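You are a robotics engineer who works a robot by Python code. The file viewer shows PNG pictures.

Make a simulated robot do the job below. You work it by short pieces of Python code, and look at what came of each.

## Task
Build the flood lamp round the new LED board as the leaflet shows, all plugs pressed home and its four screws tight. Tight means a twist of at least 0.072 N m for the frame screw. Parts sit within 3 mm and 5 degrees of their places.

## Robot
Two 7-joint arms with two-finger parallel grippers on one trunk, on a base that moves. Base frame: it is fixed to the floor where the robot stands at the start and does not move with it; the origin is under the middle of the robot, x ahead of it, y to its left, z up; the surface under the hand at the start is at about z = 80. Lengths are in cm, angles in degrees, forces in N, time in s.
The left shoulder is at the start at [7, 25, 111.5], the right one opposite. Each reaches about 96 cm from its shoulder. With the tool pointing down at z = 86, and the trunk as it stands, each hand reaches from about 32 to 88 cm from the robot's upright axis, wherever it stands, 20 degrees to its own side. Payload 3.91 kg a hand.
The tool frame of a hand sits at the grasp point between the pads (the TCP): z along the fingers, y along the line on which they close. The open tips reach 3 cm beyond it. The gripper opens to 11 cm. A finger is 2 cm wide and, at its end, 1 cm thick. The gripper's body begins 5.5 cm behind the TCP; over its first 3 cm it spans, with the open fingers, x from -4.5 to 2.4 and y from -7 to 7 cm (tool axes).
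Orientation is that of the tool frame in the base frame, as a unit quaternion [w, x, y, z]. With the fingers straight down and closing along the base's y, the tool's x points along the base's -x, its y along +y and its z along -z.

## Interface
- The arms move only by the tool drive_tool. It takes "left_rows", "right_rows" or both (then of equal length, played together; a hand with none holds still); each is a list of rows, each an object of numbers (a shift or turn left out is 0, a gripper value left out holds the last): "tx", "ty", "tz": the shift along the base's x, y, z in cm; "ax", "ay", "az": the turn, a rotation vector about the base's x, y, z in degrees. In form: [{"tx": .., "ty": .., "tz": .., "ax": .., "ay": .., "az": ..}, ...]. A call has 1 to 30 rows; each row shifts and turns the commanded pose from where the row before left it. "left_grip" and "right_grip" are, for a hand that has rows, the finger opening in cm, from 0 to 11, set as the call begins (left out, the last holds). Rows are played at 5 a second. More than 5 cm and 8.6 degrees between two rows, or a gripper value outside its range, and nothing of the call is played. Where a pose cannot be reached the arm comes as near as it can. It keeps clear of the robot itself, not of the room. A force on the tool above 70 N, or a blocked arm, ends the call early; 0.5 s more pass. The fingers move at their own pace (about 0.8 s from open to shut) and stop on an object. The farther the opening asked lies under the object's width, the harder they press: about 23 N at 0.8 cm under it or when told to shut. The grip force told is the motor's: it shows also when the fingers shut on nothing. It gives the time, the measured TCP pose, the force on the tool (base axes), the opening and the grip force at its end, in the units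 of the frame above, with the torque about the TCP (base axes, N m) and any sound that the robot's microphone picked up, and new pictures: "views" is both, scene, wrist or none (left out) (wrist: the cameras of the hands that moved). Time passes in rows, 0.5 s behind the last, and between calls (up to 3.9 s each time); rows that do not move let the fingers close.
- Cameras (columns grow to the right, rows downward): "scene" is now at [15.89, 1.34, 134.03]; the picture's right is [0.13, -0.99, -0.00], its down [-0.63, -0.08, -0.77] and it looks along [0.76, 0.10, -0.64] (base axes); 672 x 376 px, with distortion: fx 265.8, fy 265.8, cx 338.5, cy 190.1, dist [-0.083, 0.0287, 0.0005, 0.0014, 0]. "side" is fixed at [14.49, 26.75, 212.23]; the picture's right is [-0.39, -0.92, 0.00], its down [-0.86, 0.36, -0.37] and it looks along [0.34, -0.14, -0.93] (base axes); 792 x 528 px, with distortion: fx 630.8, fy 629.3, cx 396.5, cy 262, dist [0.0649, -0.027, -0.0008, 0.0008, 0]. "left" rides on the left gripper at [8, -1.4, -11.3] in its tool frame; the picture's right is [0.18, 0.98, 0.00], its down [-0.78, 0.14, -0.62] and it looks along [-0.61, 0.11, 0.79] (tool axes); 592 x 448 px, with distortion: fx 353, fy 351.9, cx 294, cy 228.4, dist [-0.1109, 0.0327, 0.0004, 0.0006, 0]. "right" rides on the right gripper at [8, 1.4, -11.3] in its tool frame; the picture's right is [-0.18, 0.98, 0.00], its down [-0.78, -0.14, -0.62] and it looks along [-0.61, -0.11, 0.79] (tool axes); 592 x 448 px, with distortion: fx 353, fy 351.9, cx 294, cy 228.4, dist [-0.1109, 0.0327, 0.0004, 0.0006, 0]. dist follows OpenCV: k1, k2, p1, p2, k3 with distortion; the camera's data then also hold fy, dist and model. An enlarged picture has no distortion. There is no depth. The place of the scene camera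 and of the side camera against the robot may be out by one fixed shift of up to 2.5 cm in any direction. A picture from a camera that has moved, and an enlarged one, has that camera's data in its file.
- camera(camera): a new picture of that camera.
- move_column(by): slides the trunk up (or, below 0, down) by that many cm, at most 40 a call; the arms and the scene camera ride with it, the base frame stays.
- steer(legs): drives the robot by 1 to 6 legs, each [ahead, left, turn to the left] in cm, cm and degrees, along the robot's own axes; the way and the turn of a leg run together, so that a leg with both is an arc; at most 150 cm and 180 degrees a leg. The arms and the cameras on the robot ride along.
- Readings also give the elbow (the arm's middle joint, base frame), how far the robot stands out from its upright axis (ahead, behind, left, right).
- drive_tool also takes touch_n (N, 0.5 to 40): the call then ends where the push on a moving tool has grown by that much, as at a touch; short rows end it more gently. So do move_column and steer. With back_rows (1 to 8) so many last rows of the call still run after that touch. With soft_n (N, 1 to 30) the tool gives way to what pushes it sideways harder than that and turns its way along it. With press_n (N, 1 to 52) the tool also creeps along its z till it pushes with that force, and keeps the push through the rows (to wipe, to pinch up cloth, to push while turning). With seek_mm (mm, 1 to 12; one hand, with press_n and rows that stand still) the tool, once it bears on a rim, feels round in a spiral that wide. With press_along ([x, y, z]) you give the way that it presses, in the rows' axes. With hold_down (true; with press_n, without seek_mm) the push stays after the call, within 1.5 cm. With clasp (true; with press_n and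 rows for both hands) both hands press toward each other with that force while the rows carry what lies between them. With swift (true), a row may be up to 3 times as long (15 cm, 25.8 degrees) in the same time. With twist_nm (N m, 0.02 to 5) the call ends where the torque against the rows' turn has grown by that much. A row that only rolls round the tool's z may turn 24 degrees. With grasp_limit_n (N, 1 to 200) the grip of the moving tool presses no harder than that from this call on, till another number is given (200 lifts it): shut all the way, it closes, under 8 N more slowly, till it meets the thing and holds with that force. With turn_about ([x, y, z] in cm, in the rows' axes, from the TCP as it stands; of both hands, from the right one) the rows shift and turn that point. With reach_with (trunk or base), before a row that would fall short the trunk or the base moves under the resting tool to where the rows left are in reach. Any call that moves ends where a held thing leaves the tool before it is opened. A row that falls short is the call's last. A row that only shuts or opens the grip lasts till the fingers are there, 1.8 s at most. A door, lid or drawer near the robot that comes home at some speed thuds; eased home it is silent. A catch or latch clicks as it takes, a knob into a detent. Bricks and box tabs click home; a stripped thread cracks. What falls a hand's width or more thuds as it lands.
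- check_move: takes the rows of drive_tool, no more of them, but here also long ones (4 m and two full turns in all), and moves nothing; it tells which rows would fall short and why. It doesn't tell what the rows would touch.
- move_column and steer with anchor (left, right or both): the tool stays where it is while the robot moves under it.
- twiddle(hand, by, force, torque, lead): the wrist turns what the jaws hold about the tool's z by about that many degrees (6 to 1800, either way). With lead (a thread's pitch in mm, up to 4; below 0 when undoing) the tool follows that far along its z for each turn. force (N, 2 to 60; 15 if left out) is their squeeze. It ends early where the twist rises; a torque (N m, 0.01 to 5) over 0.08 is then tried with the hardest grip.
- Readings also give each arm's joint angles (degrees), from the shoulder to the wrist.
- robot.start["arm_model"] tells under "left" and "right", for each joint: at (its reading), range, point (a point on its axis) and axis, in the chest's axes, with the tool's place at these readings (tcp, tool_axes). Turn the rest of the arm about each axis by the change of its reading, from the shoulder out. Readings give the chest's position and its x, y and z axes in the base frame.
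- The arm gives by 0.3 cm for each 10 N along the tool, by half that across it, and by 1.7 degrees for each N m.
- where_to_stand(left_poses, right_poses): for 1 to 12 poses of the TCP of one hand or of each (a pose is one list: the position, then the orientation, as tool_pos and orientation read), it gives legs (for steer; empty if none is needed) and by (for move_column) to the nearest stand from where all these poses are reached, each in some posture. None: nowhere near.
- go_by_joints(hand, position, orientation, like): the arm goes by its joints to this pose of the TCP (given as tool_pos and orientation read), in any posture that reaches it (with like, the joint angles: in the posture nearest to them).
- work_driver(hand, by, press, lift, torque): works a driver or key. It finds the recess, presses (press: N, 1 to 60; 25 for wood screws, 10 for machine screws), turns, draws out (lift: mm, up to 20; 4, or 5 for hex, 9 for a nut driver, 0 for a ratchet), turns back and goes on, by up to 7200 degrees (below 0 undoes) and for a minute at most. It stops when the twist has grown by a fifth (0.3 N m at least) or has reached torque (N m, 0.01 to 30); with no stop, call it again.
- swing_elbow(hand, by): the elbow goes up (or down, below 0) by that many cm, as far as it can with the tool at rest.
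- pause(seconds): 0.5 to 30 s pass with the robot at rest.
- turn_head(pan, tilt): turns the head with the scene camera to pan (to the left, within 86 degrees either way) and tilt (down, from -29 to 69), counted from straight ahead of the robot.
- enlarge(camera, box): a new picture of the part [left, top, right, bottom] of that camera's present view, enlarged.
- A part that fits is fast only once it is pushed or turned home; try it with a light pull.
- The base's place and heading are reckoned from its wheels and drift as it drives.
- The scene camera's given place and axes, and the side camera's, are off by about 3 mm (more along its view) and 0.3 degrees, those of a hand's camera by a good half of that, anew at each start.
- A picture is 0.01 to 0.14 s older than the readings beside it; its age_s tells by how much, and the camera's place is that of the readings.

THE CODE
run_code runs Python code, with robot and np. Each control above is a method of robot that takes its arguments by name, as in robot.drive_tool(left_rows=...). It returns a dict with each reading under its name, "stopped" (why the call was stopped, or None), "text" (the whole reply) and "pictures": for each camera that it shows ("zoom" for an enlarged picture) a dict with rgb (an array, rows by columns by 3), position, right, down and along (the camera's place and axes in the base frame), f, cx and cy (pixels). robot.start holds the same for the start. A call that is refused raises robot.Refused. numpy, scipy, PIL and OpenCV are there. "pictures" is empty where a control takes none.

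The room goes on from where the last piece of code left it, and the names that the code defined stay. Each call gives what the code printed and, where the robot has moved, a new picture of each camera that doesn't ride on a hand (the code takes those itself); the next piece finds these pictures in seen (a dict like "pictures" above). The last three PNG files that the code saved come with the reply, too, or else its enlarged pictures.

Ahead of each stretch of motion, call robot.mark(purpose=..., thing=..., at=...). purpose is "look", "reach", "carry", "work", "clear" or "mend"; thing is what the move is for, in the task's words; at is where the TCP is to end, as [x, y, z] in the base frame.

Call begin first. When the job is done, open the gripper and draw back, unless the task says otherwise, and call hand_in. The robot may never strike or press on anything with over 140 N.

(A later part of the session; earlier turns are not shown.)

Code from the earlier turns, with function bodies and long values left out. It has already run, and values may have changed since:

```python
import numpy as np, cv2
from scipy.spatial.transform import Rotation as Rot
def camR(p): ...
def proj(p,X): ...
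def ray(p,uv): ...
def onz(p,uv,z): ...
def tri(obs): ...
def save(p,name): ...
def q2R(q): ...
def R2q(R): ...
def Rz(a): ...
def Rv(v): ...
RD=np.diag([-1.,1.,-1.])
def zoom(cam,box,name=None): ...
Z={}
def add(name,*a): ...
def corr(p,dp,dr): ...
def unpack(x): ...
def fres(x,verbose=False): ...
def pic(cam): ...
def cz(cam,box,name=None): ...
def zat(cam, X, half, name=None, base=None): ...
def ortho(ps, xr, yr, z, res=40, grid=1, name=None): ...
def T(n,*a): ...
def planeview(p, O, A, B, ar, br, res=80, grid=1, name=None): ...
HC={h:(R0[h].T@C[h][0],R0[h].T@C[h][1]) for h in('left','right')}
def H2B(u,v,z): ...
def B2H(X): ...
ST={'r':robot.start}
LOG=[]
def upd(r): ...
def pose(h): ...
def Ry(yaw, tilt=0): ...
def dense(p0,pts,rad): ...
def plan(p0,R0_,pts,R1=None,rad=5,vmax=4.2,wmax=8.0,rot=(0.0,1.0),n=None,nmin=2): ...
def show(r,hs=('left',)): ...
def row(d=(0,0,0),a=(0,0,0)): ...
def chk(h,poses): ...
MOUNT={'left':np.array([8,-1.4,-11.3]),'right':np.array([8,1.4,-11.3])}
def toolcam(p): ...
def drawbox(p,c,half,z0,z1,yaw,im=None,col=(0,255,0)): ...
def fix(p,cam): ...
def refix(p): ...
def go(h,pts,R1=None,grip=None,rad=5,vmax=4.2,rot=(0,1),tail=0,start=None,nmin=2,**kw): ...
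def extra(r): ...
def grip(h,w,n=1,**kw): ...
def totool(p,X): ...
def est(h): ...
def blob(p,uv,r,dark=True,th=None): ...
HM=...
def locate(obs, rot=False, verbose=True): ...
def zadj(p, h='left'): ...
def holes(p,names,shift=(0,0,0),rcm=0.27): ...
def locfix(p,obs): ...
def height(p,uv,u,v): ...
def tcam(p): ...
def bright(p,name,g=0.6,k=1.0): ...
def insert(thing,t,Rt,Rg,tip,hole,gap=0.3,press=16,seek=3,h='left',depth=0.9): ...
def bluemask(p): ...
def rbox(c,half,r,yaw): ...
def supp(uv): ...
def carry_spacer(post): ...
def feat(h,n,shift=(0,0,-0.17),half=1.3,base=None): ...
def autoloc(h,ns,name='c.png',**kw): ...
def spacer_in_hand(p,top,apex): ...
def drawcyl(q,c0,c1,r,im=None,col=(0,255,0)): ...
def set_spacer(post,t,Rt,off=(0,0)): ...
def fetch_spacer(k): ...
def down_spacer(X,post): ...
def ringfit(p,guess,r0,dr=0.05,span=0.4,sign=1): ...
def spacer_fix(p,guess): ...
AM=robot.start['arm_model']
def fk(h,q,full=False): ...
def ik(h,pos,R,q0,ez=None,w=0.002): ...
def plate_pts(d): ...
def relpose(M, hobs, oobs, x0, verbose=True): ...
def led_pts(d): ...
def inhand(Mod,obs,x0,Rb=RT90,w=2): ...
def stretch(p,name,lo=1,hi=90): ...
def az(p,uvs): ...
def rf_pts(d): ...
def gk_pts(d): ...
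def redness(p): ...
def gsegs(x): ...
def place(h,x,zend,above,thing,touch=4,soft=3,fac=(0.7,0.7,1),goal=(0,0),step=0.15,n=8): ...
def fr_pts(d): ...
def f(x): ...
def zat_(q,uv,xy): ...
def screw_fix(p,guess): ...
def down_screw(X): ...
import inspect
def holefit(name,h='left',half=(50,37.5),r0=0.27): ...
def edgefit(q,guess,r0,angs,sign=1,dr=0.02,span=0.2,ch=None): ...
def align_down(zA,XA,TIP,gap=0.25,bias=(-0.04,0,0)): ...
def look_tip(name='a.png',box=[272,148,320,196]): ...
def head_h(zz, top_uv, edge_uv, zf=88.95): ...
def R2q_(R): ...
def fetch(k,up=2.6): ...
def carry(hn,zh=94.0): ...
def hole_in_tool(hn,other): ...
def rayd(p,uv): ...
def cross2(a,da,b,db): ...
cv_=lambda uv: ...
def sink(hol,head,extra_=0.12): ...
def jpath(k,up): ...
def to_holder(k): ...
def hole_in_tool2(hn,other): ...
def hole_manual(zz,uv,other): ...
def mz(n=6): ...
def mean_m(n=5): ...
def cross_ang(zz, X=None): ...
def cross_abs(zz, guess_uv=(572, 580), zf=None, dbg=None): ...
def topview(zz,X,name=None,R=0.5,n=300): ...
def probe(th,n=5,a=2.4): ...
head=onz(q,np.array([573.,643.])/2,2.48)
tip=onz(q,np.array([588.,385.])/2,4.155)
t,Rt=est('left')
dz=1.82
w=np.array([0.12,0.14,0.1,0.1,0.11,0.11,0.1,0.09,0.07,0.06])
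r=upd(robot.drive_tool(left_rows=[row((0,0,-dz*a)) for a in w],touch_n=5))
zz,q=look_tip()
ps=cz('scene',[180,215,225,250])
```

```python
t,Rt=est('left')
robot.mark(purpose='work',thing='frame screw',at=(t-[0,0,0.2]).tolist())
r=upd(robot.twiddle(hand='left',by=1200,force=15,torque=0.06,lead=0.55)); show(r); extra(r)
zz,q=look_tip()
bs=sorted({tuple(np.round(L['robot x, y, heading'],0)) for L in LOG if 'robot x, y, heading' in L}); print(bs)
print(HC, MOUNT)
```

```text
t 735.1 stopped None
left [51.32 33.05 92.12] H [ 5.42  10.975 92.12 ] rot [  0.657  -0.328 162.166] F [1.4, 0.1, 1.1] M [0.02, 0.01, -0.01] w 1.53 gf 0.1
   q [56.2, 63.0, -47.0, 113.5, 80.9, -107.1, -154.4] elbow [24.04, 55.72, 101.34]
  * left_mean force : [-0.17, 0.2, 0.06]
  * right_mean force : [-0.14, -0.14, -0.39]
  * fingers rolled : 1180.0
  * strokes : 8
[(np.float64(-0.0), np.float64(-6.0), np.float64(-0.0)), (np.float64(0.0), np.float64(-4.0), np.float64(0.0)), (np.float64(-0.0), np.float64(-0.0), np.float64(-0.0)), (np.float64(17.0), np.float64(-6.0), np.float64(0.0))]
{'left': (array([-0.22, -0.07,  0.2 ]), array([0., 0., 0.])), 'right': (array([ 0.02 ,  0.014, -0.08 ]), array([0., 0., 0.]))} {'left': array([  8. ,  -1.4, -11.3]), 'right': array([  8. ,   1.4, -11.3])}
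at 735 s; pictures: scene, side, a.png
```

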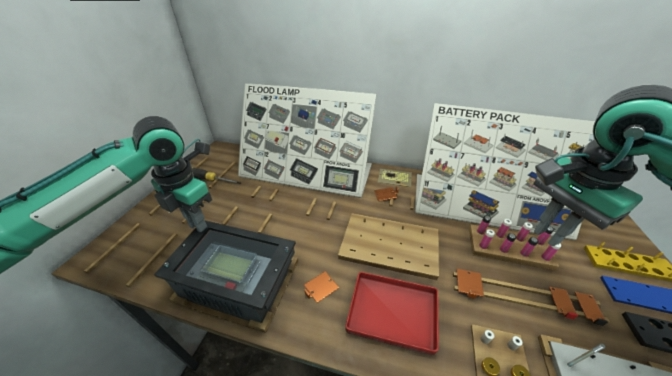

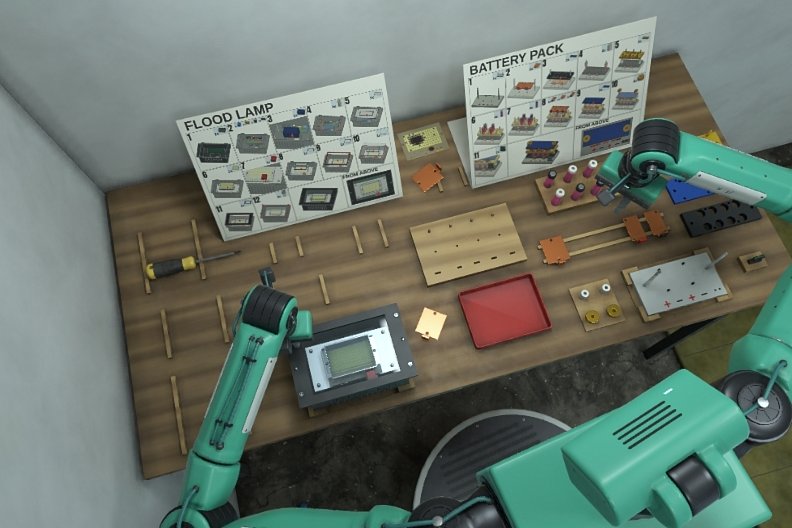

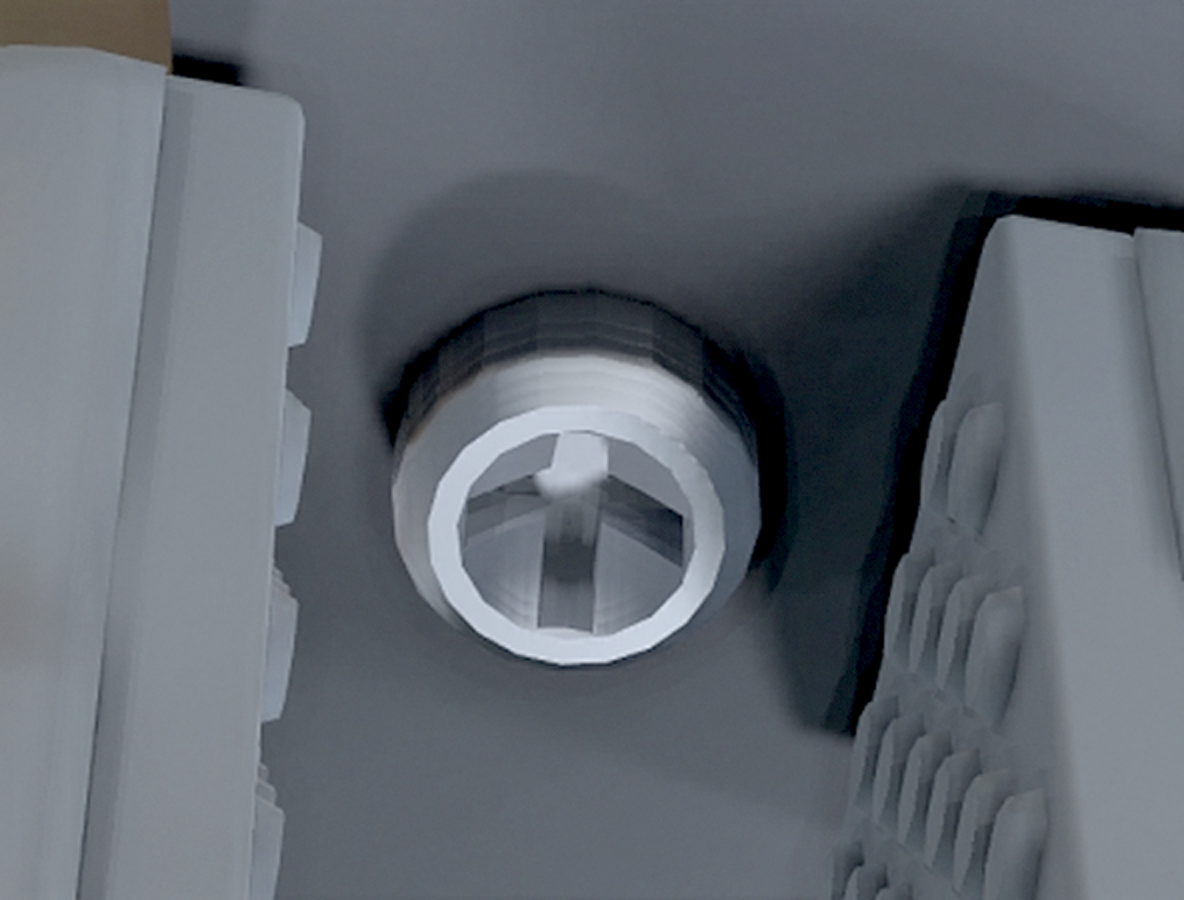

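```python
zs=cz('side',[135,235,250,300]); save(zs,'a.png')
zc=cz('scene',[180,160,250,200]); bright(zc,'b.png',0.8)
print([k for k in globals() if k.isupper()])
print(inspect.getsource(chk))
```

```text
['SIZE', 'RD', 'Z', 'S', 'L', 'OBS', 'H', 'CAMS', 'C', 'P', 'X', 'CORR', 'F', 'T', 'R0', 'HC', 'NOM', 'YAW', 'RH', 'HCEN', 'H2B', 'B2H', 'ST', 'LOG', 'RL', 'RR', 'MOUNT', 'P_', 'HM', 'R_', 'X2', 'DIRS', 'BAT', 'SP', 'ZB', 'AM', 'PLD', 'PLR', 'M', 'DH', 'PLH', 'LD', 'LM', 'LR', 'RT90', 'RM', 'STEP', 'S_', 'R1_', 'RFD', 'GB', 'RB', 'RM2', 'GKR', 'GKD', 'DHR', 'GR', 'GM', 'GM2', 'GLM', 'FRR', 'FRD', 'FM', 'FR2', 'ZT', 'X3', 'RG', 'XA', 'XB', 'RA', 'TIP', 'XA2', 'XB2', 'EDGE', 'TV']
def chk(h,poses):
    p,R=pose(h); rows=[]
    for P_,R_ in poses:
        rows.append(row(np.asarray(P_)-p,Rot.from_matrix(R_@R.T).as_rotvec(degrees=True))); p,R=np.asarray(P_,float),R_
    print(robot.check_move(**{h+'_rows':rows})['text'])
at 735 s; pictures: a.png, b.png
```

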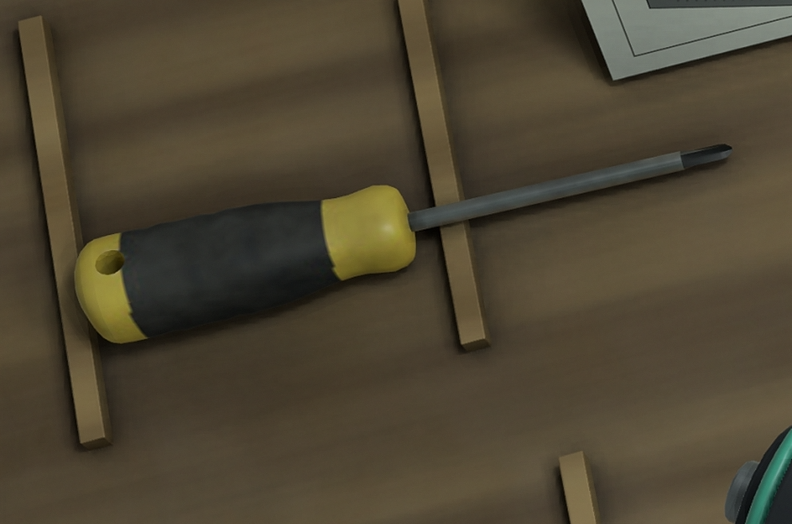

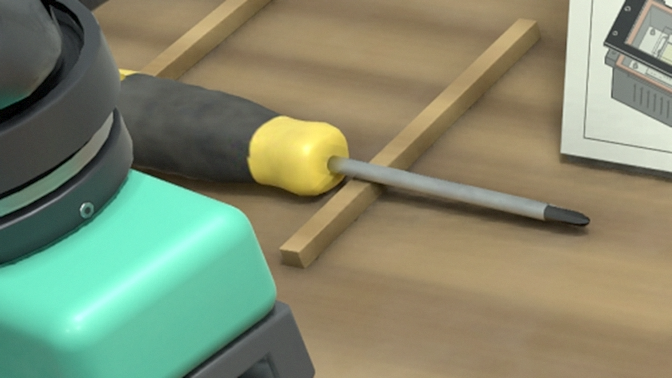

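```python
def tri2(p1,u1,p2,u2):
    a,da,b,db=np.asarray(p1['position']),rayd(p1,u1),np.asarray(p2['position']),rayd(p2,u2)
    s=np.linalg.lstsq(np.stack([da,-db],1),b-a,rcond=None)[0]; A,B=a+s[0]*da,b+s[1]*db; return (A+B)/2,np.linalg.norm(A-B)
pts={}
for n,a,b in (('tip',(732,150),(590,221)),('black',(682,160),(545,211)),('base',(411,221),(333,164)),('leaf',(612,79),(560,153)),('strip',(474,343),(291,252))):
    P_,e=tri2(zs,a,zc,b); pts[n]=P_; print(n,P_,'H',B2H(P_),round(e,2))
ax=pts['tip']-pts['base']; print(np.linalg.norm(ax),ax/np.linalg.norm(ax))
zb=pts['base'][2]
for n,uv in (('butt',(76,292)),('w1a',(121,233)),('w1b',(148,337)),('w2a',(250,204)),('w2b',(272,311)),('neck_a',(322,201)),('neck_b',(342,279)),('col_a',(380,185)),('col_b',(398,271))):
    P_=onz(zs,np.array(uv,float),zb); d=P_-pts['base']; u_=ax/np.linalg.norm(ax); print(n,P_,'s',round(d@u_,2),'r',round(np.cross(u_,d)[2],2))
for uv in ((20,20),(40,18),(82,443),(105,438)): print('strip L',B2H(onz(zs,np.array(uv,float),80.7)))
```

```text
tip [77.797 36.471 80.775] H [31.259 17.688 80.775] 0.03
black [77.929 38.073 81.005] H [31.19  19.294 81.005] 0.11
base [79.17  46.582 81.312] H [31.354 27.891 81.312] 0.11
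leaf [81.697 39.318 80.642] H [34.773 21.001 80.642] 0.1
strip [74.702 45.971 80.844] H [26.998 26.725 80.844] 0.03
10.217490550156521 [-0.134 -0.99  -0.053]
butt [81.056 56.952 81.312] s -10.52 r 0.47
w1a [82.44  55.12  81.312] s -8.89 r 2.09
w1b [78.695 55.265 81.312] s -8.53 r -1.64
w2a [81.788 51.089 81.312] s -4.81 r 1.99
w2b [78.004 51.443 81.312] s -4.65 r -1.81
neck_a [80.986 48.956 81.312] s -2.59 r 1.48
neck_b [78.177 49.115 81.312] s -2.37 r -1.32
col_a [80.789 47.106 81.312] s -0.74 r 1.53
col_b [77.742 47.412 81.312] s -0.63 r -1.52
strip L [42.136 39.069 80.7  ]
strip L [42.028 38.435 80.7  ]
strip L [27.127 39.109 80.7  ]
strip L [27.093 38.394 80.7  ]
at 735 s; pictures: none, as the robot has not moved
```

```python
def frame(z,x):
    z=np.array(z,float); z/=np.linalg.norm(z); x=np.array(x,float); x=x-z*(x@z); x/=np.linalg.norm(x); return np.stack([x,np.cross(z,x),z],1)
DAX=np.array([-0.155,-0.988,-0.05]); DAX/=np.linalg.norm(DAX); DB=np.array([79.25,46.6,81.35])
def caps(h,q,sh,swept=False):
    a,R,p=fk(h,q,True); a=a+sh; p=[x+sh for x in p]
    C=[('up',p[1],p[3],6.0),('el',p[3],p[3],8.1),('fo',p[3],p[5],5.0),('wr',p[5],p[5],6.0),('ha',a-R[:,2]*10,p[5],5.0),('fi',a+R[:,2]*2,a-R[:,2]*6,2.0)]
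    if swept:
        for an in range(0,360,30):
            d=R@np.array([np.cos(np.radians(an)),np.sin(np.radians(an)),0]); C.append(('cam',a-R[:,2]*11.3+d*8,a-R[:,2]*11.3+d*8,3.2)); C.append(('bo',a-R[:,2]*7.5+d*5,a-R[:,2]*7.5+d*5,2.5))
    else:
        m=MOUNT[h]; C.append(('cam',a+R@(m+[0,-2,0]),a+R@(m+[0,2,0]),2.8)); C.append(('bo',a+R@[-1,-4.5,-8.5],a+R@[-1,4.5,-8.5],3.4))
    return C
def segd(a,b,c,d):
    s=np.linspace(0,1,15)[:,None]; A=a+(b-a)*s; B=c+(d-c)*s; return np.linalg.norm(A[:,None]-B[None],axis=2).min()
def clear(A,B): return min((round(float(segd(a[1],a[2],b[1],b[2])-a[3]-b[3]),1),a[0],b[0]) for a in A for b in B)
def wall(A): return min((round(float(45.4-max(B2H(a[1])[1],B2H(a[2])[1])-a[3]),1),a[0]) for a in A)
sh=np.array([8,2,0.])
qL=np.array([90,45,-95,60,90,-80,-60.]); qR=np.array(ST['r']['right_joint angles'])
Rp=frame(-np.array([0,0,1.])+DAX*DAX[2],-DAX); Pp=DB-2.0*DAX-1.85*Rp[:,2]; print('pick',Pp,B2H(Pp),Rot.from_matrix(Rp@RD.T).as_rotvec(degrees=True))
for ez in (112,104,98):
    qq,e,el=ik('left',Pp-sh,Rp,qL,ez=ez); print('pick',np.round(qq),round(e,3),el+sh,wall(caps('left',qq,sh)))
Pk=np.array([64,47,92.]); 
for yaw in (-97,-30,30):
    qk,e,el=ik('left',Pk-sh,Ry(yaw),qL,ez=104); print('park',yaw,np.round(qk),round(e,3),el+sh,wall(caps('left',qk,sh)))
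    for hn in ('FL','NL','NR','FR'):
        T_=H2B(HM['h'+hn][0],HM['h'+hn][1],107.0)
        qq,e,el=ik('right',T_-sh,Ry(90),np.array([100,0,-100,60,-90,90,30.]),ez=122); print('   ',hn,np.round(qq),round(e,3),el+sh,clear(caps('right',qq,sh,True),caps('left',qk,sh)))
print(AM['right']['range'])
```

```text
pick [79.545 48.482 83.298] [31.489 29.823 83.298] [  2.471   2.113 -98.893]
pick [  94.   47. -113.   58.  100.  -74.  -90.] 0.001 [ 43.751  50.905 111.762] (5.3, 'cam')
pick [ 76.  48. -77.  58.  78. -87. -90.] 0.0 [ 42.608  51.338 104.288] (5.3, 'cam')
pick [ 64.  43. -50.  58.  60. -97. -93.] 0.001 [42.582 49.474 98.688] (5.3, 'cam')
park -97 [  63.   69.  -55.   96.   81. -101.  -73.] 0.001 [ 29.835  59.741 104.498] (2.5, 'el')
    FL [118. -23. -96.  65. -58.  77. 172.] 2.802 [ 47.066  -9.411 127.233] (7.5, 'cam', 'wr')
    NL [ 132.  -23. -101.   78.  -39.   62.  172.] 3.82 [ 42.057  -9.442 134.59 ] (10.4, 'cam', 'up')
    NR [ 154.  -10. -112.  108.  -25.   56.  172.] 0.055 [ 33.056 -18.353 145.47 ] (9.8, 'cam', 'up')
    FR [ 137.   -4. -112.   99.  -42.   66.  172.] 0.071 [ 42.537 -22.539 139.532] (19.4, 'cam', 'up')
park -30 [  63.   69.  -55.   96.   81. -101.   -6.] 0.001 [ 29.832  59.737 104.472] (2.5, 'el')
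    FL [118. -23. -96.  65. -58.  77. 172.] 2.802 [ 47.066  -9.411 127.233] (7.5, 'cam', 'wr')
    NL [ 132.  -23. -101.   78.  -39.   62.  172.] 3.82 [ 42.057  -9.442 134.59 ] (10.4, 'cam', 'up')
    NR [ 154.  -10. -112.  108.  -25.   56.  172.] 0.055 [ 33.056 -18.353 145.47 ] (9.8, 'cam', 'up')
    FR [ 137.   -4. -112.   99.  -42.   66.  172.] 0.071 [ 42.537 -22.539 139.532] (19.4, 'cam', 'up')
park 30 [  63.   69.  -55.   96.   81. -101.   54.] 0.002 [ 29.83   59.734 104.448] (2.5, 'el')
    FL [118. -23. -96.  65. -58.  77. 172.] 2.802 [ 47.066  -9.411 127.233] (7.4, 'fi', 'cam')
    NL [ 132.  -23. -101.   78.  -39.   62.  172.] 3.82 [ 42.057  -9.442 134.59 ] (10.4, 'cam', 'up')
    NR [ 154.  -10. -112.  108.  -25.   56.  172.] 0.055 [ 33.056 -18.353 145.47 ] (9.8, 'cam', 'up')
    FR [ 137.   -4. -112.   99.  -42.   66.  172.] 0.071 [ 42.537 -22.539 139.532] (19.4, 'cam', 'up')
[[-66.0, 170.0], [-23.0, 147.0], [-147.0, 147.0], [2.0, 144.0], [-164.0, 164.0], [-115.0, 115.0], [-172.0, 172.0]]
at 735 s; pictures: none, as the robot has not moved
```

```python
B0=np.array(list(ST['r']['robot x, y, heading'][:2])+[0.])
def toold(P,R,base,dz=0):   # a world pose, as seen by a robot that stands at base=(x,y,heading), expressed for the present stand
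    Rz=Rv([0,0,base[2]]); return Rz.T@(np.asarray(P)-[base[0],base[1],dz])+B0, Rz.T@R
def capsb(h,q,base,swept=False,dz=0):
    Rz=Rv([0,0,base[2]]); f=lambda x:Rz@(x-B0)+[base[0],base[1],dz]
    return [(n,f(a),f(b),r) for n,a,b,r in caps(h,q,np.zeros(3),swept)]
def marg(h,q):
    lo,hi=np.array(AM[h]['range']).T; return np.minimum(q-lo,hi-q)
for base in ((8,-2,0),(10,2,10),(12,0,15),(13,0,20),(15,0,25)):
    print('BASE',base)
    P_,R_=toold(Pp,Rp,base); qq,e,el=ik('left',P_,R_,qL,ez=108); print('  pick',np.round(qq),round(e,3),wall(capsb('left',qq,base)))
    for hn in ('FL','NL','NR','FR'):
        P_,R_=toold(H2B(HM['h'+hn][0],HM['h'+hn][1],107.0),Ry(-90),base)
        qq,e,el=ik('right',P_,R_,np.array([100,0,-90,60,-90,90,-30.]),ez=118); print('   ',hn,np.round(qq),round(e,3),np.round(capsb('right',qq,base)[1][1]))
```

```text
BASE (8, -2, 0)
  pick [ 85.  48. -95.  57.  89. -81. -89.] 0.0 (5.3, 'cam')
    FL [112. -23. -90.  66. -68.  82.  -1.] 2.636 [ 48.  -9. 124.]
    NL [119. -23. -90.  78. -62.  74.  10.] 3.388 [ 46.  -9. 128.]
    NR [100.  -7. -73. 109. -75. 102.  29.] 0.001 [ 54. -20. 118.]
    FR [100.  -1. -76.  99. -78. 102.  13.] 0.001 [ 54. -24. 118.]
BASE (10, 2, 10)
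  pick [ 86.  32. -96.  54.  89. -81. -86.] 0.0 (5.3, 'cam')
    FL [100. -15. -78.  74. -83. 102.  11.] 0.001 [ 56.  -3. 118.]
    NL [101. -20. -75.  82. -81. 102.  25.] 0.001 [ 54.   1. 118.]
    NR [100.   5. -71. 122. -71. 101.  41.] 0.001 [ 60. -16. 118.]
    FR [100.  15. -75. 114. -74. 101.  23.] 0.001 [ 61. -23. 118.]
BASE (12, 0, 15)
  pick [ 86.  27. -97.  51.  90. -81. -89.] 0.001 (5.3, 'cam')
    FL [100. -12. -78.  77. -82. 102.  16.] 0.001 [ 59.  -2. 118.]
    NL [101. -19. -76.  83. -81. 102.  29.] 0.001 [ 56.   2. 118.]
    NR [100.   4. -70. 123. -70. 101.  48.] 0.001 [ 63. -13. 118.]
    FR [100.  16. -74. 117. -73. 101.  30.] 0.001 [ 65. -21. 118.]
BASE (13, 0, 20)
  pick [ 86.  19. -98.  46.  91. -81. -92.] 0.001 (5.3, 'cam')
    FL [100.  -7. -78.  82. -81. 102.  21.] 0.001 [ 62.  -1. 118.]
    NL [100. -14. -76.  87. -80. 102.  34.] 0.001 [ 59.   3. 118.]
    NR [100.   7. -69. 127. -69. 101.  53.] 0.001 [ 66. -10. 118.]
    FR [100.  20. -74. 122. -71. 101.  35.] 0.001 [ 67. -19. 118.]
BASE (15, 0, 25)
  pick [ 86.  14. -99.  45.  91. -81. -93.] 0.001 (5.3, 'cam')
    FL [100.  -2. -78.  89. -80. 102.  27.] 0.001 [ 66.  -0. 118.]
    NL [100. -11. -76.  91. -79. 102.  40.] 0.001 [ 62.   5. 118.]
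    NR [100.   8. -68. 130. -67. 101.  61.] 0.001 [ 69.  -6. 118.]
    FR [100.  23. -72. 127. -69. 101.  42.] 0.001 [ 71. -17. 118.]
at 735 s; pictures: none, as the robot has not moved
```

```python
def handover(base,Prel,tl):
    Rz=Rv([0,0,base[2]]); s,c=np.sin(np.radians(tl)),np.cos(np.radians(tl))
    RL_=Rz@frame((0,-s,-c),(0,-c,s)); PL_=Rz@np.array([Prel[0],Prel[1],0])+[base[0],base[1],Prel[2]]
    d=-RL_[:,0]; RR_=frame(d,Rz@np.array([-1,0,0.])); PR_=PL_+1.85*RL_[:,2]-5.2*d
    return PL_,RL_,PR_,RR_
base=(12,0,17)
for Prel,tl in (((50,8,104),45),((52,10,104),35),((55,10,102),40),((55,5,102),30),((50,12,106),30)):
    PL_,RL_,PR_,RR_=handover(base,Prel,tl); print(Prel,tl,np.round(PL_),np.round(PR_))
    ql,e,_=ik('left',*toold(PL_,RL_,base),np.array([90,40,-95,90,90,-50,120.]),ez=108); qr,e2,_=ik('right',*toold(PR_,RR_,base),np.array([90,40,-80,90,-90,60,-80.]),ez=108)
    A,B=capsb('left',ql,base),capsb('right',qr,base); print('  L',np.round(ql),round(e,3),wall(A),' R',np.round(qr),round(e2,3),clear(A,B))
for Pk,yaw in (((66,45,93),-97),((68,42,93),-97),((70,42,93),0),((68,44,93),30),((68,44,93),-30)):
    qk,e,el=ik('left',*toold(Pk,Ry(yaw),base),qL,ez=103); A=capsb('left',qk,base); print('park',Pk,yaw,np.round(qk),round(e,3),np.round(A[1][1]),wall(A))
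    o=[]
    for hn in ('FL','NL','NR','FR'):
        qq,e,el=ik('right',*toold(H2B(HM['h'+hn][0],HM['h'+hn][1],107.0),Ry(0),base),np.array([100,0,-90,60,-90,90,-60.]),ez=118); o.append((hn,clear(capsb('right',qq,base,True),A)))
    print('    ',o)
```

```text
(50, 8, 104) 45 [ 57.  22. 104.] [ 59.  18. 106.]
  L [ 83.  48. -71. 117. 110. -63. 156.] 0.001 (0.7, 'el')  R [  84.   32.  -69.  112.  -79.   64. -101.] 0.0 (-0.8, 'fi', 'fi')
(52, 10, 104) 35 [ 59.  25. 104.] [ 60.  20. 105.]
  L [ 84.  45. -68. 113. 106. -75. 157.] 0.001 (1.4, 'el')  R [  84.   34.  -75.  110.  -75.   50. -108.] 0.001 (-0.8, 'fi', 'fi')
(55, 10, 102) 40 [ 62.  26. 102.] [ 63.  21. 104.]
  L [ 84.  46. -73. 108. 109. -68. 149.] 0.0 (1.2, 'el')  R [  85.   31.  -75.  104.  -75.   55. -111.] 0.001 (-0.8, 'fi', 'fi')
(55, 5, 102) 30 [ 63.  21. 102.] [ 65.  16. 103.]
  L [ 85.  36. -71. 105. 100. -78. 159.] 0.001 (4.6, 'el')  R [  84.   41.  -80.  108.  -62.   44. -125.] 0.001 (-0.8, 'fi', 'fi')
(50, 12, 106) 30 [ 56.  26. 106.] [ 58.  21. 107.]
  L [ 83.  46. -63. 115. 106. -84. 161.] 0.001 (1.3, 'el')  R [  84.   33.  -74.  113.  -76.   44. -105.] 0.001 (-0.8, 'fi', 'fi')
park (66, 45, 93) -97 [  75.   41.  -65.   89.   78. -104.  -71.] 0.0 [ 33.  59. 103.] (2.9, 'el')
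     [('FL', (3.8, 'cam', 'wr')), ('NL', (7.5, 'cam', 'fo')), ('NR', (14.0, 'cam', 'up')), ('FR', (21.4, 'cam', 'wr'))]
park (68, 42, 93) -97 [  76.   37.  -66.   86.   77. -104.  -69.] 0.0 [ 35.  57. 103.] (4.4, 'el')
     [('FL', (3.2, 'cam', 'fo')), ('NL', (6.6, 'cam', 'up')), ('NR', (13.8, 'cam', 'up')), ('FR', (19.9, 'cam', 'wr'))]
park (70, 42, 93) 0 [  76.   34.  -65.   82.   76. -104.   26.] 0.001 [ 37.  56. 103.] (5.4, 'el')
     [('FL', (3.8, 'cam', 'fo')), ('NL', (5.9, 'cam', 'up')), ('NR', (13.7, 'cam', 'up')), ('FR', (20.4, 'cam', 'cam'))]
park (68, 44, 93) 30 [  75.   38.  -65.   85.   77. -104.   55.] 0.002 [ 35.  58. 103.] (4.0, 'el')
     [('FL', (4.1, 'cam', 'fo')), ('NL', (6.9, 'cam', 'up')), ('NR', (13.9, 'cam', 'up')), ('FR', (19.6, 'cam', 'cam'))]
park (68, 44, 93) -30 [  75.   38.  -65.   85.   77. -104.   -5.] 0.001 [ 35.  58. 103.] (4.0, 'el')
     [('FL', (4.1, 'cam', 'fo')), ('NL', (6.9, 'cam', 'up')), ('NR', (13.9, 'cam', 'up')), ('FR', (21.5, 'cam', 'wr'))]
at 735 s; pictures: none, as the robot has not moved
```

```python
def handover(P,psi,tl):
    Rz=Rv([0,0,psi-90]); s,c=np.sin(np.radians(tl)),np.cos(np.radians(tl))
    RL_=Rz@frame((0,-s,-c),(0,-c,s)); PL_=np.array(P,float)
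    d=-RL_[:,0]; RR_=frame(d,Rz@np.array([-1,0,0.])); PR_=PL_+1.85*RL_[:,2]-5.2*d
    return PL_,RL_,PR_,RR_
def nofi(A): return [a for a in A if a[0]!='fi']
for P_,psi,tl in (((64,17,102),75,35),((66,18,102),80,40),((64,14,102),80,45),((66,20,100),70,30),((64,16,102),90,45)):
    PL_,RL_,PR_,RR_=handover(P_,psi,tl); print(P_,psi,tl,np.round(PR_),'tip',np.round(PR_+17.4*RR_[:,2]))
    ql,e,_=ik('left',*toold(PL_,RL_,base),np.array([90,40,-95,90,90,-50,120.]),ez=108); qr,e2,_=ik('right',*toold(PR_,RR_,base),np.array([90,40,-80,90,-90,60,-80.]),ez=108)
    A,B=capsb('left',ql,base),capsb('right',qr,base); print('  L',np.round(ql),round(e,3),wall(A),' R',np.round(qr),round(e2,3),clear(nofi(A),B),clear(A,nofi(B)))
# the drive with both hands anchored
for PLw,PRw in (((72,42,96),(52,-14,108)),((70,42,96),(55,-10,106))):
  for f in (0,0.5,1):
    b=(B0[0]+(base[0]-B0[0])*f,B0[1]+(base[1]-B0[1])*f,base[2]*f)
    ql,e,_=ik('left',*toold(PLw,Ry(-99),b),qL,ez=108); qr,e2,_=ik('right',*toold(PRw,Ry(-30),b),qR,ez=112)
    print(f,np.round(ql),round(e,2),wall(capsb('left',ql,b)),np.round(qr),round(e2,2))
```

```text
(64, 17, 102) 75 35 [ 63.  12. 103.] tip [66. 26. 93.]
  L [ 85.  27. -73.  93. 115. -85. 125.] 0.0 (8.2, 'el')  R [  84.   46.  -76.  128. -113.   50.  -60.] 0.001 (4.2, 'cam', 'bo') (4.2, 'cam', 'bo')
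(66, 18, 102) 80 40 [ 65.  13. 104.] tip [67. 26. 93.]
  L [ 85.  28. -74.  90. 118. -81. 124.] 0.0 (7.6, 'el')  R [  84.   43.  -74.  120. -100.   54.  -74.] 0.0 (4.2, 'cam', 'bo') (4.2, 'cam', 'bo')
(64, 14, 102) 80 45 [ 63.   9. 104.] tip [65. 21. 92.]
  L [ 85.  28. -76.  94. 122. -73. 127.] 0.0 (7.8, 'el')  R [ 83.  47. -70. 124. -97.  61. -74.] 0.0 (4.2, 'cam', 'bo') (4.2, 'cam', 'bo')
(66, 20, 100) 70 30 [ 64.  15. 101.] tip [69. 29. 92.]
  L [ 85.  26. -74.  88. 112. -90. 116.] 0.0 (8.6, 'el')  R [  84.   43.  -84.  126. -130.   44.  -45.] 0.001 (4.2, 'cam', 'bo') (4.2, 'cam', 'bo')
(64, 16, 102) 90 45 [ 64.  11. 104.] tip [64. 23. 92.]
  L [ 85.  33. -76.  99. 118. -68. 136.] 0.0 (5.9, 'el')  R [ 84.  44. -71. 118. -88.  60. -89.] 0.0 (4.2, 'cam', 'bo') (4.2, 'cam', 'bo')
0 [  84.   46.  -71.   61.   79. -101.  -86.] 0.0 (12.1, 'cam') [ 91.  29. -66. 105. -82. 113. -72.] 0.0
0.5 [  85.   40.  -73.   69.   81. -101.  -79.] 0.0 (8.9, 'el') [ 91.  45. -63. 122. -74. 113. -60.] 0.0
1 [  85.   33.  -75.   76.   83. -101.  -74.] 0.0 (5.6, 'el') [ 91.  60. -56. 138. -63. 112. -50.] 0.0
0 [  84.   49.  -71.   67.   81. -101.  -83.] 0.0 (11.5, 'el') [ 91.  23. -70.  98. -86. 110. -74.] 0.0
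0.5 [  84.   43.  -74.   75.   83. -101.  -77.] 0.0 (7.7, 'el') [ 91.  40. -68. 117. -79. 110. -62.] 0.0
1 [  85.   36.  -75.   81.   84. -101.  -72.] 0.0 (4.5, 'el') [ 91.  54. -63. 133. -70. 109. -51.] 0.0
at 735 s; pictures: none, as the robot has not moved
```

```python
ps_=pic('side')
for n,uv in (('dustpan',(305,505)),('base rim L',(415,500)),('base rim F',(505,410)),('mat',(725,345)),('bar',(645,355))): print(n,onz(ps_,np.array(uv,float),0),onz(ps_,np.array(uv,float),20))
save(zoom('side',[180,330,480,528]),'a.png'); save(zoom('side',[520,280,792,470]),'b.png')
print(ST['r']['stands out'])
```

```text
dustpan [27.349 51.519  0.   ] [26.161 49.026 20.   ]
base rim L [15.208 19.525  0.   ] [15.167 20.056 20.   ]
base rim F [ 28.807 -18.716   0.   ] [ 27.481 -14.572  20.   ]
mat [ 19.71  -96.267   0.   ] [ 19.244 -84.796  20.   ]
bar [ 26.977 -70.132   0.   ] [ 25.824 -61.13   20.   ]
[61.9, 29.0, 68.4, 67.7]
at 735 s; pictures: a.png, b.png
```

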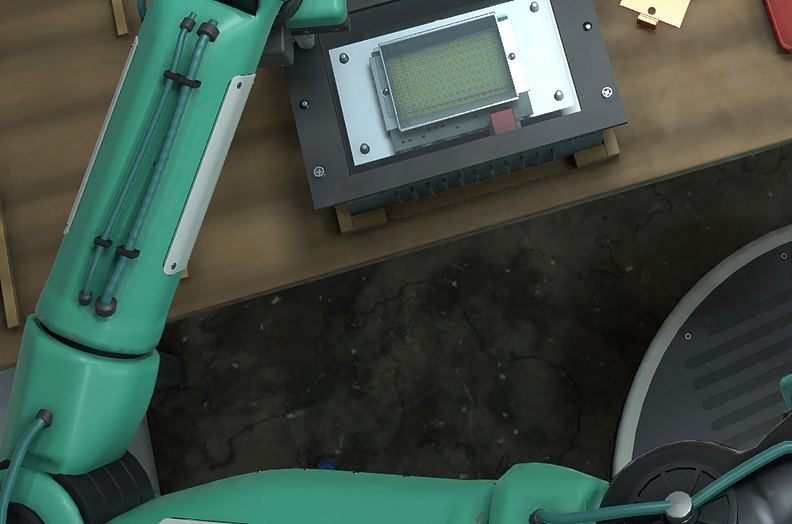

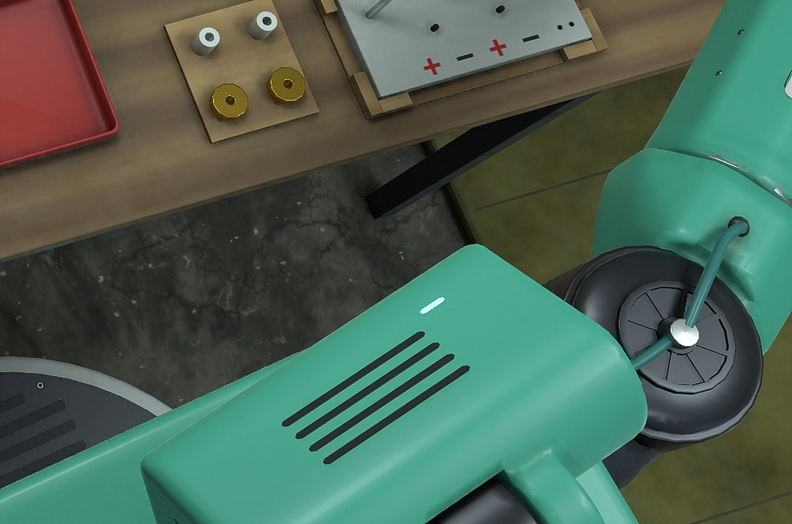

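```python
t,Rt=est('left'); tr,Rr=pose('right')
PLw,PRw=np.array([72,43,96.]),np.array([55,-12,107.])
Lr=plan(t,Rt,[t+[0,0,3.6],PLw],Ry(-99),rad=2.0,vmax=3.8,rot=(0.1,1)); n=max(len(Lr),14)
Lr=plan(t,Rt,[t+[0,0,3.6],PLw],Ry(-99),rad=2.0,rot=(0.08,1),n=n+2); Rr_=plan(tr,Rr,[PRw],Ry(-30),n=n+2)
print(len(Lr),max(abs(x['az']) for x in Lr)); print(robot.check_move(left_rows=Lr,right_rows=Rr_)['text'])
robot.mark(purpose='reach',thing='screwdriver',at=PLw.tolist())
r=upd(robot.drive_tool(left_rows=Lr,right_rows=Rr_,left_grip=5.2,right_grip=6.0)); show(r,('left','right')); extra(r)
ql=np.array(r['left_joint angles']); 
for f in (0.5,1):
    b=(B0[0]+(base[0]-B0[0])*f,B0[1]+(base[1]-B0[1])*f,base[2]*f)
    q_,e,_=ik('left',*toold(r['left_tool_pos'],Ry(-99),b),ql,ez=r['left_elbow'][2]); print(np.round(q_),wall(capsb('left',q_,b)))
```

```text
19 6.590988129972714
every row is in reach
t 740.1 stopped None
left [71.92 43.05 95.83] H [24.605 23.478 95.83 ] rot [ -0.      0.39  -98.921] F [-0.2, 0.8, -0.5] M [0.01, -0.01, 0.01] w 5.21 gf 0.0
   q [78.4, 44.8, -58.2, 61.2, 70.6, -106.1, -87.6] elbow [36.13, 47.99, 105.53]
right [ 55.24 -12.04 107.07] H [ 14.961 -33.268 107.07 ] rot [  0.116   0.348 -30.128] F [-0.3, -0.8, -1.2] M [0.01, -0.03, -0.02] w 6.05 gf 0.0
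   q [102.3, 28.4, -82.1, 99.3, -76.8, 101.4, -76.9] elbow [42.4, -46.16, 118.53]
[  80.   39.  -63.   69.   75. -105.  -81.] (9.2, 'el')
[  81.   33.  -67.   76.   77. -105.  -76.] (5.9, 'el')
at 740 s; pictures: scene, side
```

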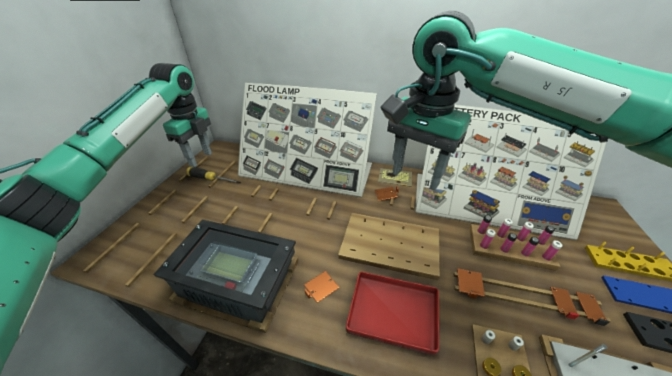

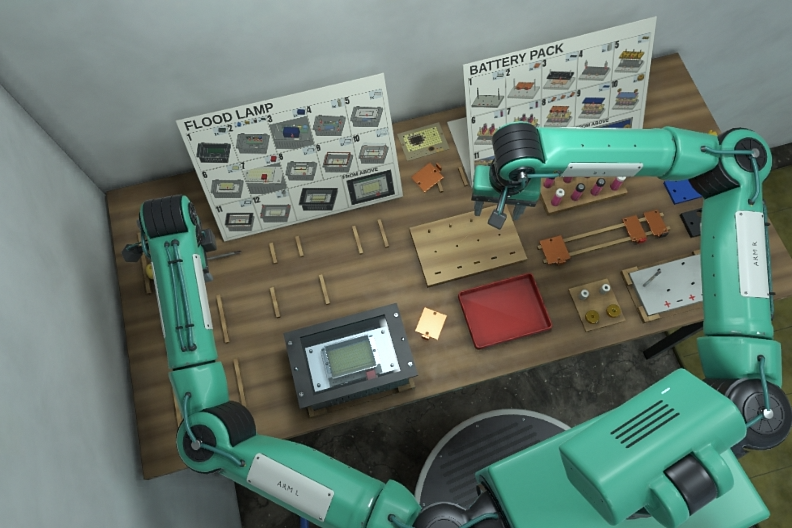

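```python
Z['preL']=zadj(pic('left')); Z['preR']=zadj(pic('right'),'right'); bright(Z['preL'],'a.png',0.7)
robot.mark(purpose='reach',thing='screwdriver',at=PLw.tolist())
r=upd(robot.steer(legs=[[12.4,2.3,17]],anchor='both')); show(r,('left','right')); extra(r); print(r['robot x, y, heading'])
Z['postL']=zadj(pic('left')); bright(Z['postL'],'b.png',0.7); Z['postR']=zadj(pic('right'),'right'); bright(Z['postR'],'c.png',0.7)
```

```text
t 743.2 stopped None
left [71.62 43.19 95.99] H [24.289 23.58  95.99 ] rot [ -0.26   -0.    -98.598] F [-0.3, -0.2, 0.0] M [-0.02, -0.02, 0.02] w 5.21 gf 0.1
   q [76.7, 31.4, -60.0, 76.9, 73.0, -109.0, -76.3] elbow [38.04, 54.77, 103.66]
right [ 55.17 -12.05 107.16] H [ 14.893 -33.287 107.16 ] rot [  0.     -0.116 -29.545] F [-0.2, -0.1, 0.9] M [0.0, 0.0, 0.0] w 6.05 gf 0.0
   q [106.0, 60.5, -77.3, 133.7, -65.6, 103.3, -56.2] elbow [55.63, -48.01, 117.11]
[11.63, 0.44, 17.5]
at 743 s; pictures: scene, side, a.png, b.png, c.png
```

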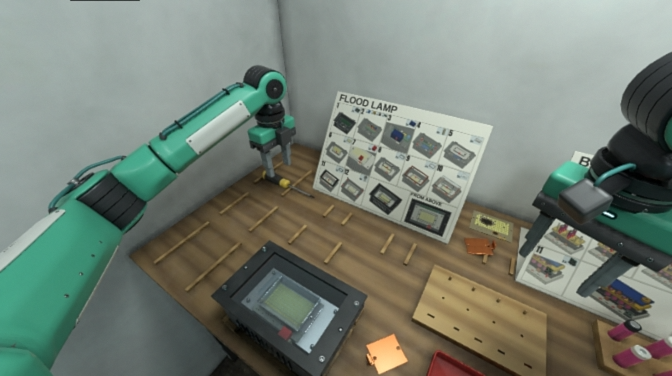

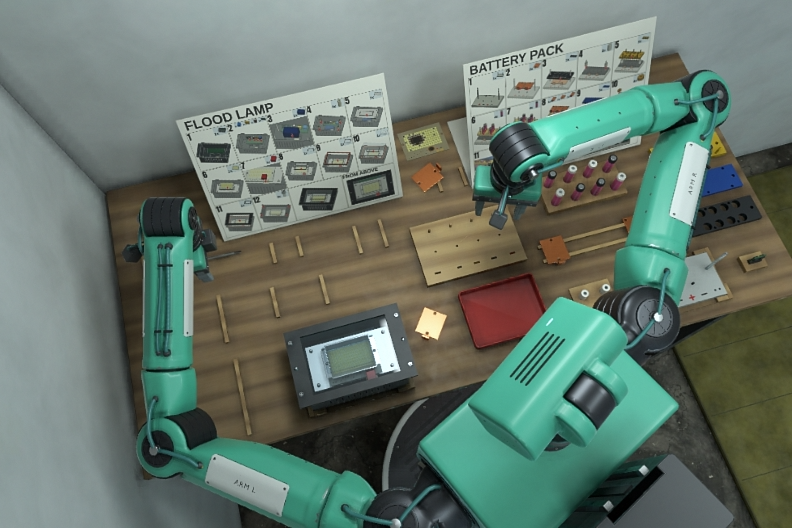

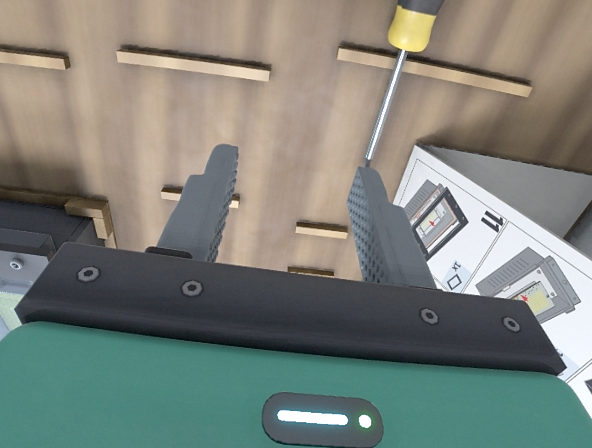

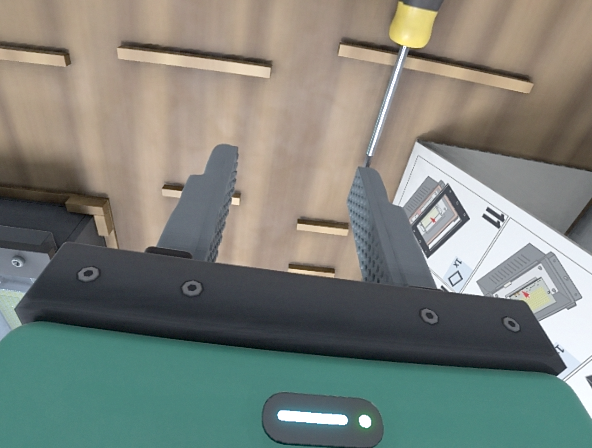

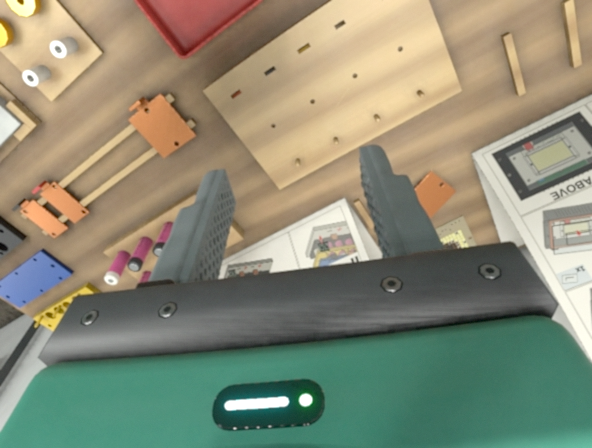

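```python
p=Z['postL']
bX=onz(p,np.array([405.,47.]),81.15); tX=onz(p,np.array([369.,155.]),80.8); print(bX,tX,(tX-bX)/np.linalg.norm(tX-bX))
off=bX-np.r_[pts['base'][:2],81.15]; print('offset',off)
hv=Pp+[off[0],off[1],0]+[0,0,5.3]
t,Rt=est('left')
robot.mark(purpose='reach',thing='screwdriver',at=hv.tolist())
r=go('left',[hv+[-1,-0.7,2.5],hv],Rp,rad=3,vmax=3,start=(t,Rt))
Z['d1']=zadj(pic('left')); bright(Z['d1'],'a.png',0.8)
```

```text
[78.897 46.782 81.15 ] [77.725 38.355 80.8  ] [-0.138 -0.99  -0.041]
offset [-0.272  0.2    0.   ]
t 745.7 stopped None
left [79.32 49.07 88.44] H [31.192 30.378 88.44 ] rot [  2.735   2.084 -98.983] F [0.1, 0.7, 0.5] M [-0.03, 0.03, -0.02] w 5.21 gf 0.1
   q [78.2, 23.4, -68.0, 50.9, 67.5, -95.7, -92.3] elbow [41.76, 50.52, 104.39]
at 746 s; pictures: scene, side, a.png
```

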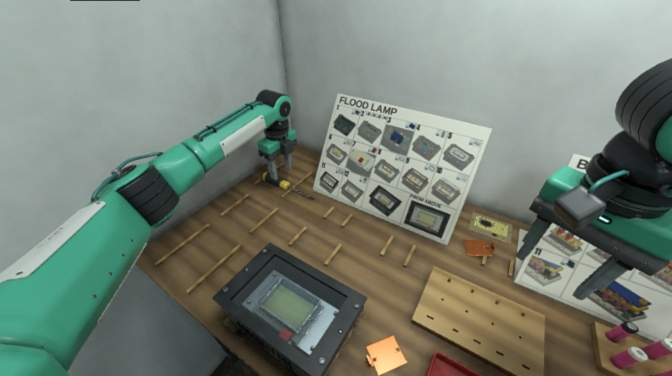

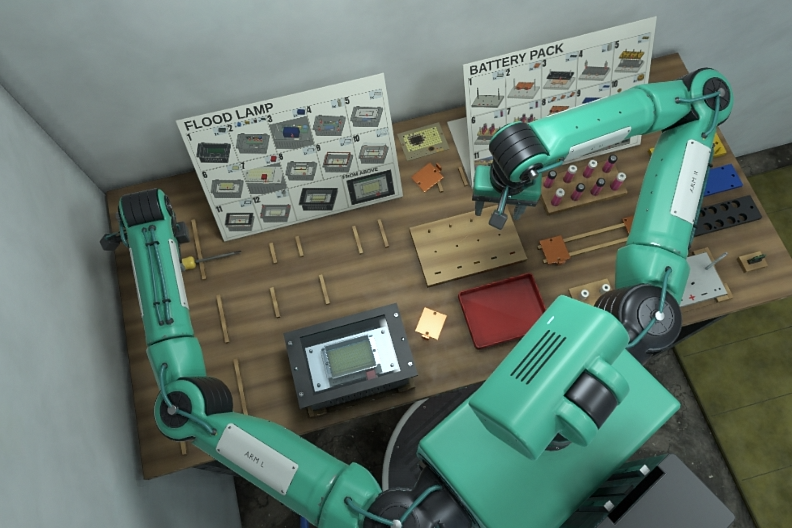

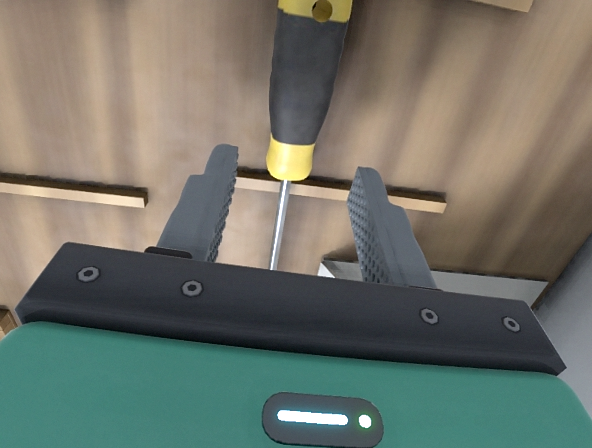

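```python
Z['d2']=zadj(cz('left',[200,0,400,280])); z=Z['d2']; bright(z,'a.png',0.8)
zc2=cz('scene',[255,160,325,205]); bright(zc2,'b.png',0.8)
print(z['rgb'].shape)
```

```text
(450, 592, 3)
at 746 s; pictures: a.png, b.png
```

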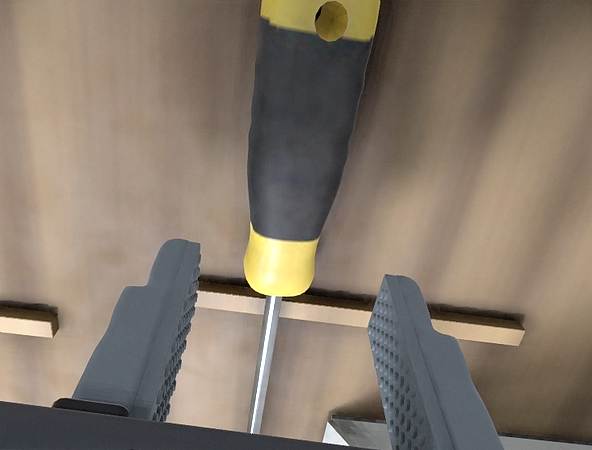

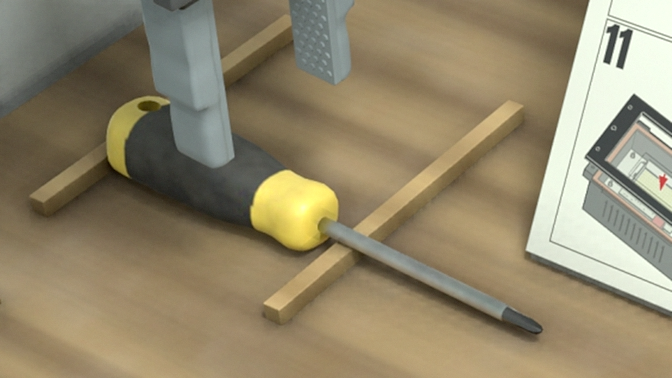

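```python
qd=tcam(z); zax=totool(z,np.r_[bX[:2],81.2])[2]; print('axis depth',zax)
for a,b in (((261,16),(374,38)),((254,80),(362,100)),((248,160),(346,175)),((251,222),(320,238)),((247,250),(315,258)),((244,270),(314,275)),((265,305),(281,307)),((248,430),(261,431))):
    A,B=onz(qd,np.array(a,float),zax),onz(qd,np.array(b,float),zax); print((A+B)/2,round(np.linalg.norm(A-B),2))
# axis as the cut of the two cameras' planes through the shank
def planeN(p,u1,u2): n=np.cross(rayd(p,u1),rayd(p,u2)); return n/np.linalg.norm(n)
n1=planeN(z,(317,27),(254.5,430.5)); n2=planeN(zc2,(325,226),(543,331)); dax=np.cross(n1,n2); dax/=np.linalg.norm(dax)*np.sign(-dax[1]); print('axis',dax,'in tool',dax@z['Rt'])
for nm,uv in (('base',(325,226)),('tip',(543,331))):
    d_=rayd(zc2,uv); s=(z['position']-zc2['position'])@n1/(d_@n1); P_=zc2['position']+s*d_; print(nm,P_,totool(z,P_))
print('strip top',onz(zc2,np.array([272.,306]),80.8),onz(z,np.array([520.,328]),80.6),onz(zc2,np.array([514.,104]),80.8))
```

```text
axis depth 7.194462515271944
[ 6.19  -0.25   7.194] 3.31
[ 4.541 -0.188  7.194] 3.36
[ 2.198 -0.08   7.194] 3.3
[-0.027 -0.069  7.194] 2.54
[-0.972 -0.073  7.194] 2.52
[-1.731 -0.019  7.194] 2.64
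[-3.216 -0.006  7.194] 0.63
[-10.084   0.248   7.194] 0.61
axis [-0.125 -0.991 -0.051] in tool [-0.999  0.032 -0.003]
base [78.914 46.872 81.274] [-2.476 -0.004  7.126]
tip [77.641 36.782 80.759] [-12.655   0.326   7.099]
strip top [74.646 46.427 80.8  ] [89.133 44.958 80.6  ] [89.323 44.635 80.8  ]
at 746 s; pictures: none, as the robot has not moved
```

```python
t,Rt=z['tcp'],z['Rt']
Rg2=Rt@Rv([0,0,-1.8]); Pg=t+Rt@np.array([-0.73,-0.06,7.13])-1.85*Rg2[:,2]; print(Pg,B2H(Pg))
robot.mark(purpose='reach',thing='screwdriver',at=Pg.tolist())
r=go('left',[Pg+[0,0,2.5],Pg],Rg2,rad=1.5,vmax=1.6,start=(t,Rt),rot=(0,0.5))
Z['d3']=zadj(cz('left',[200,0,400,280])); bright(Z['d3'],'a.png',0.8)
zc2=cz('scene',[255,160,325,205]); bright(zc2,'b.png',0.8)
```

```text
[79.114 48.507 83.21 ] [31.058 29.794 83.21 ]
t 747.2 stopped None
left [79.3  48.56 83.25] H [31.236 29.87  83.25 ] rot [  2.595   2.335 -97.44 ] F [0.3, -0.5, 0.5] M [0.01, -0.02, -0.01] w 5.21 gf 0.0
   q [74.2, 22.4, -68.2, 49.6, 65.8, -91.8, -90.9] elbow [41.5, 49.84, 102.02]
at 747 s; pictures: scene, side, a.png, b.png
```

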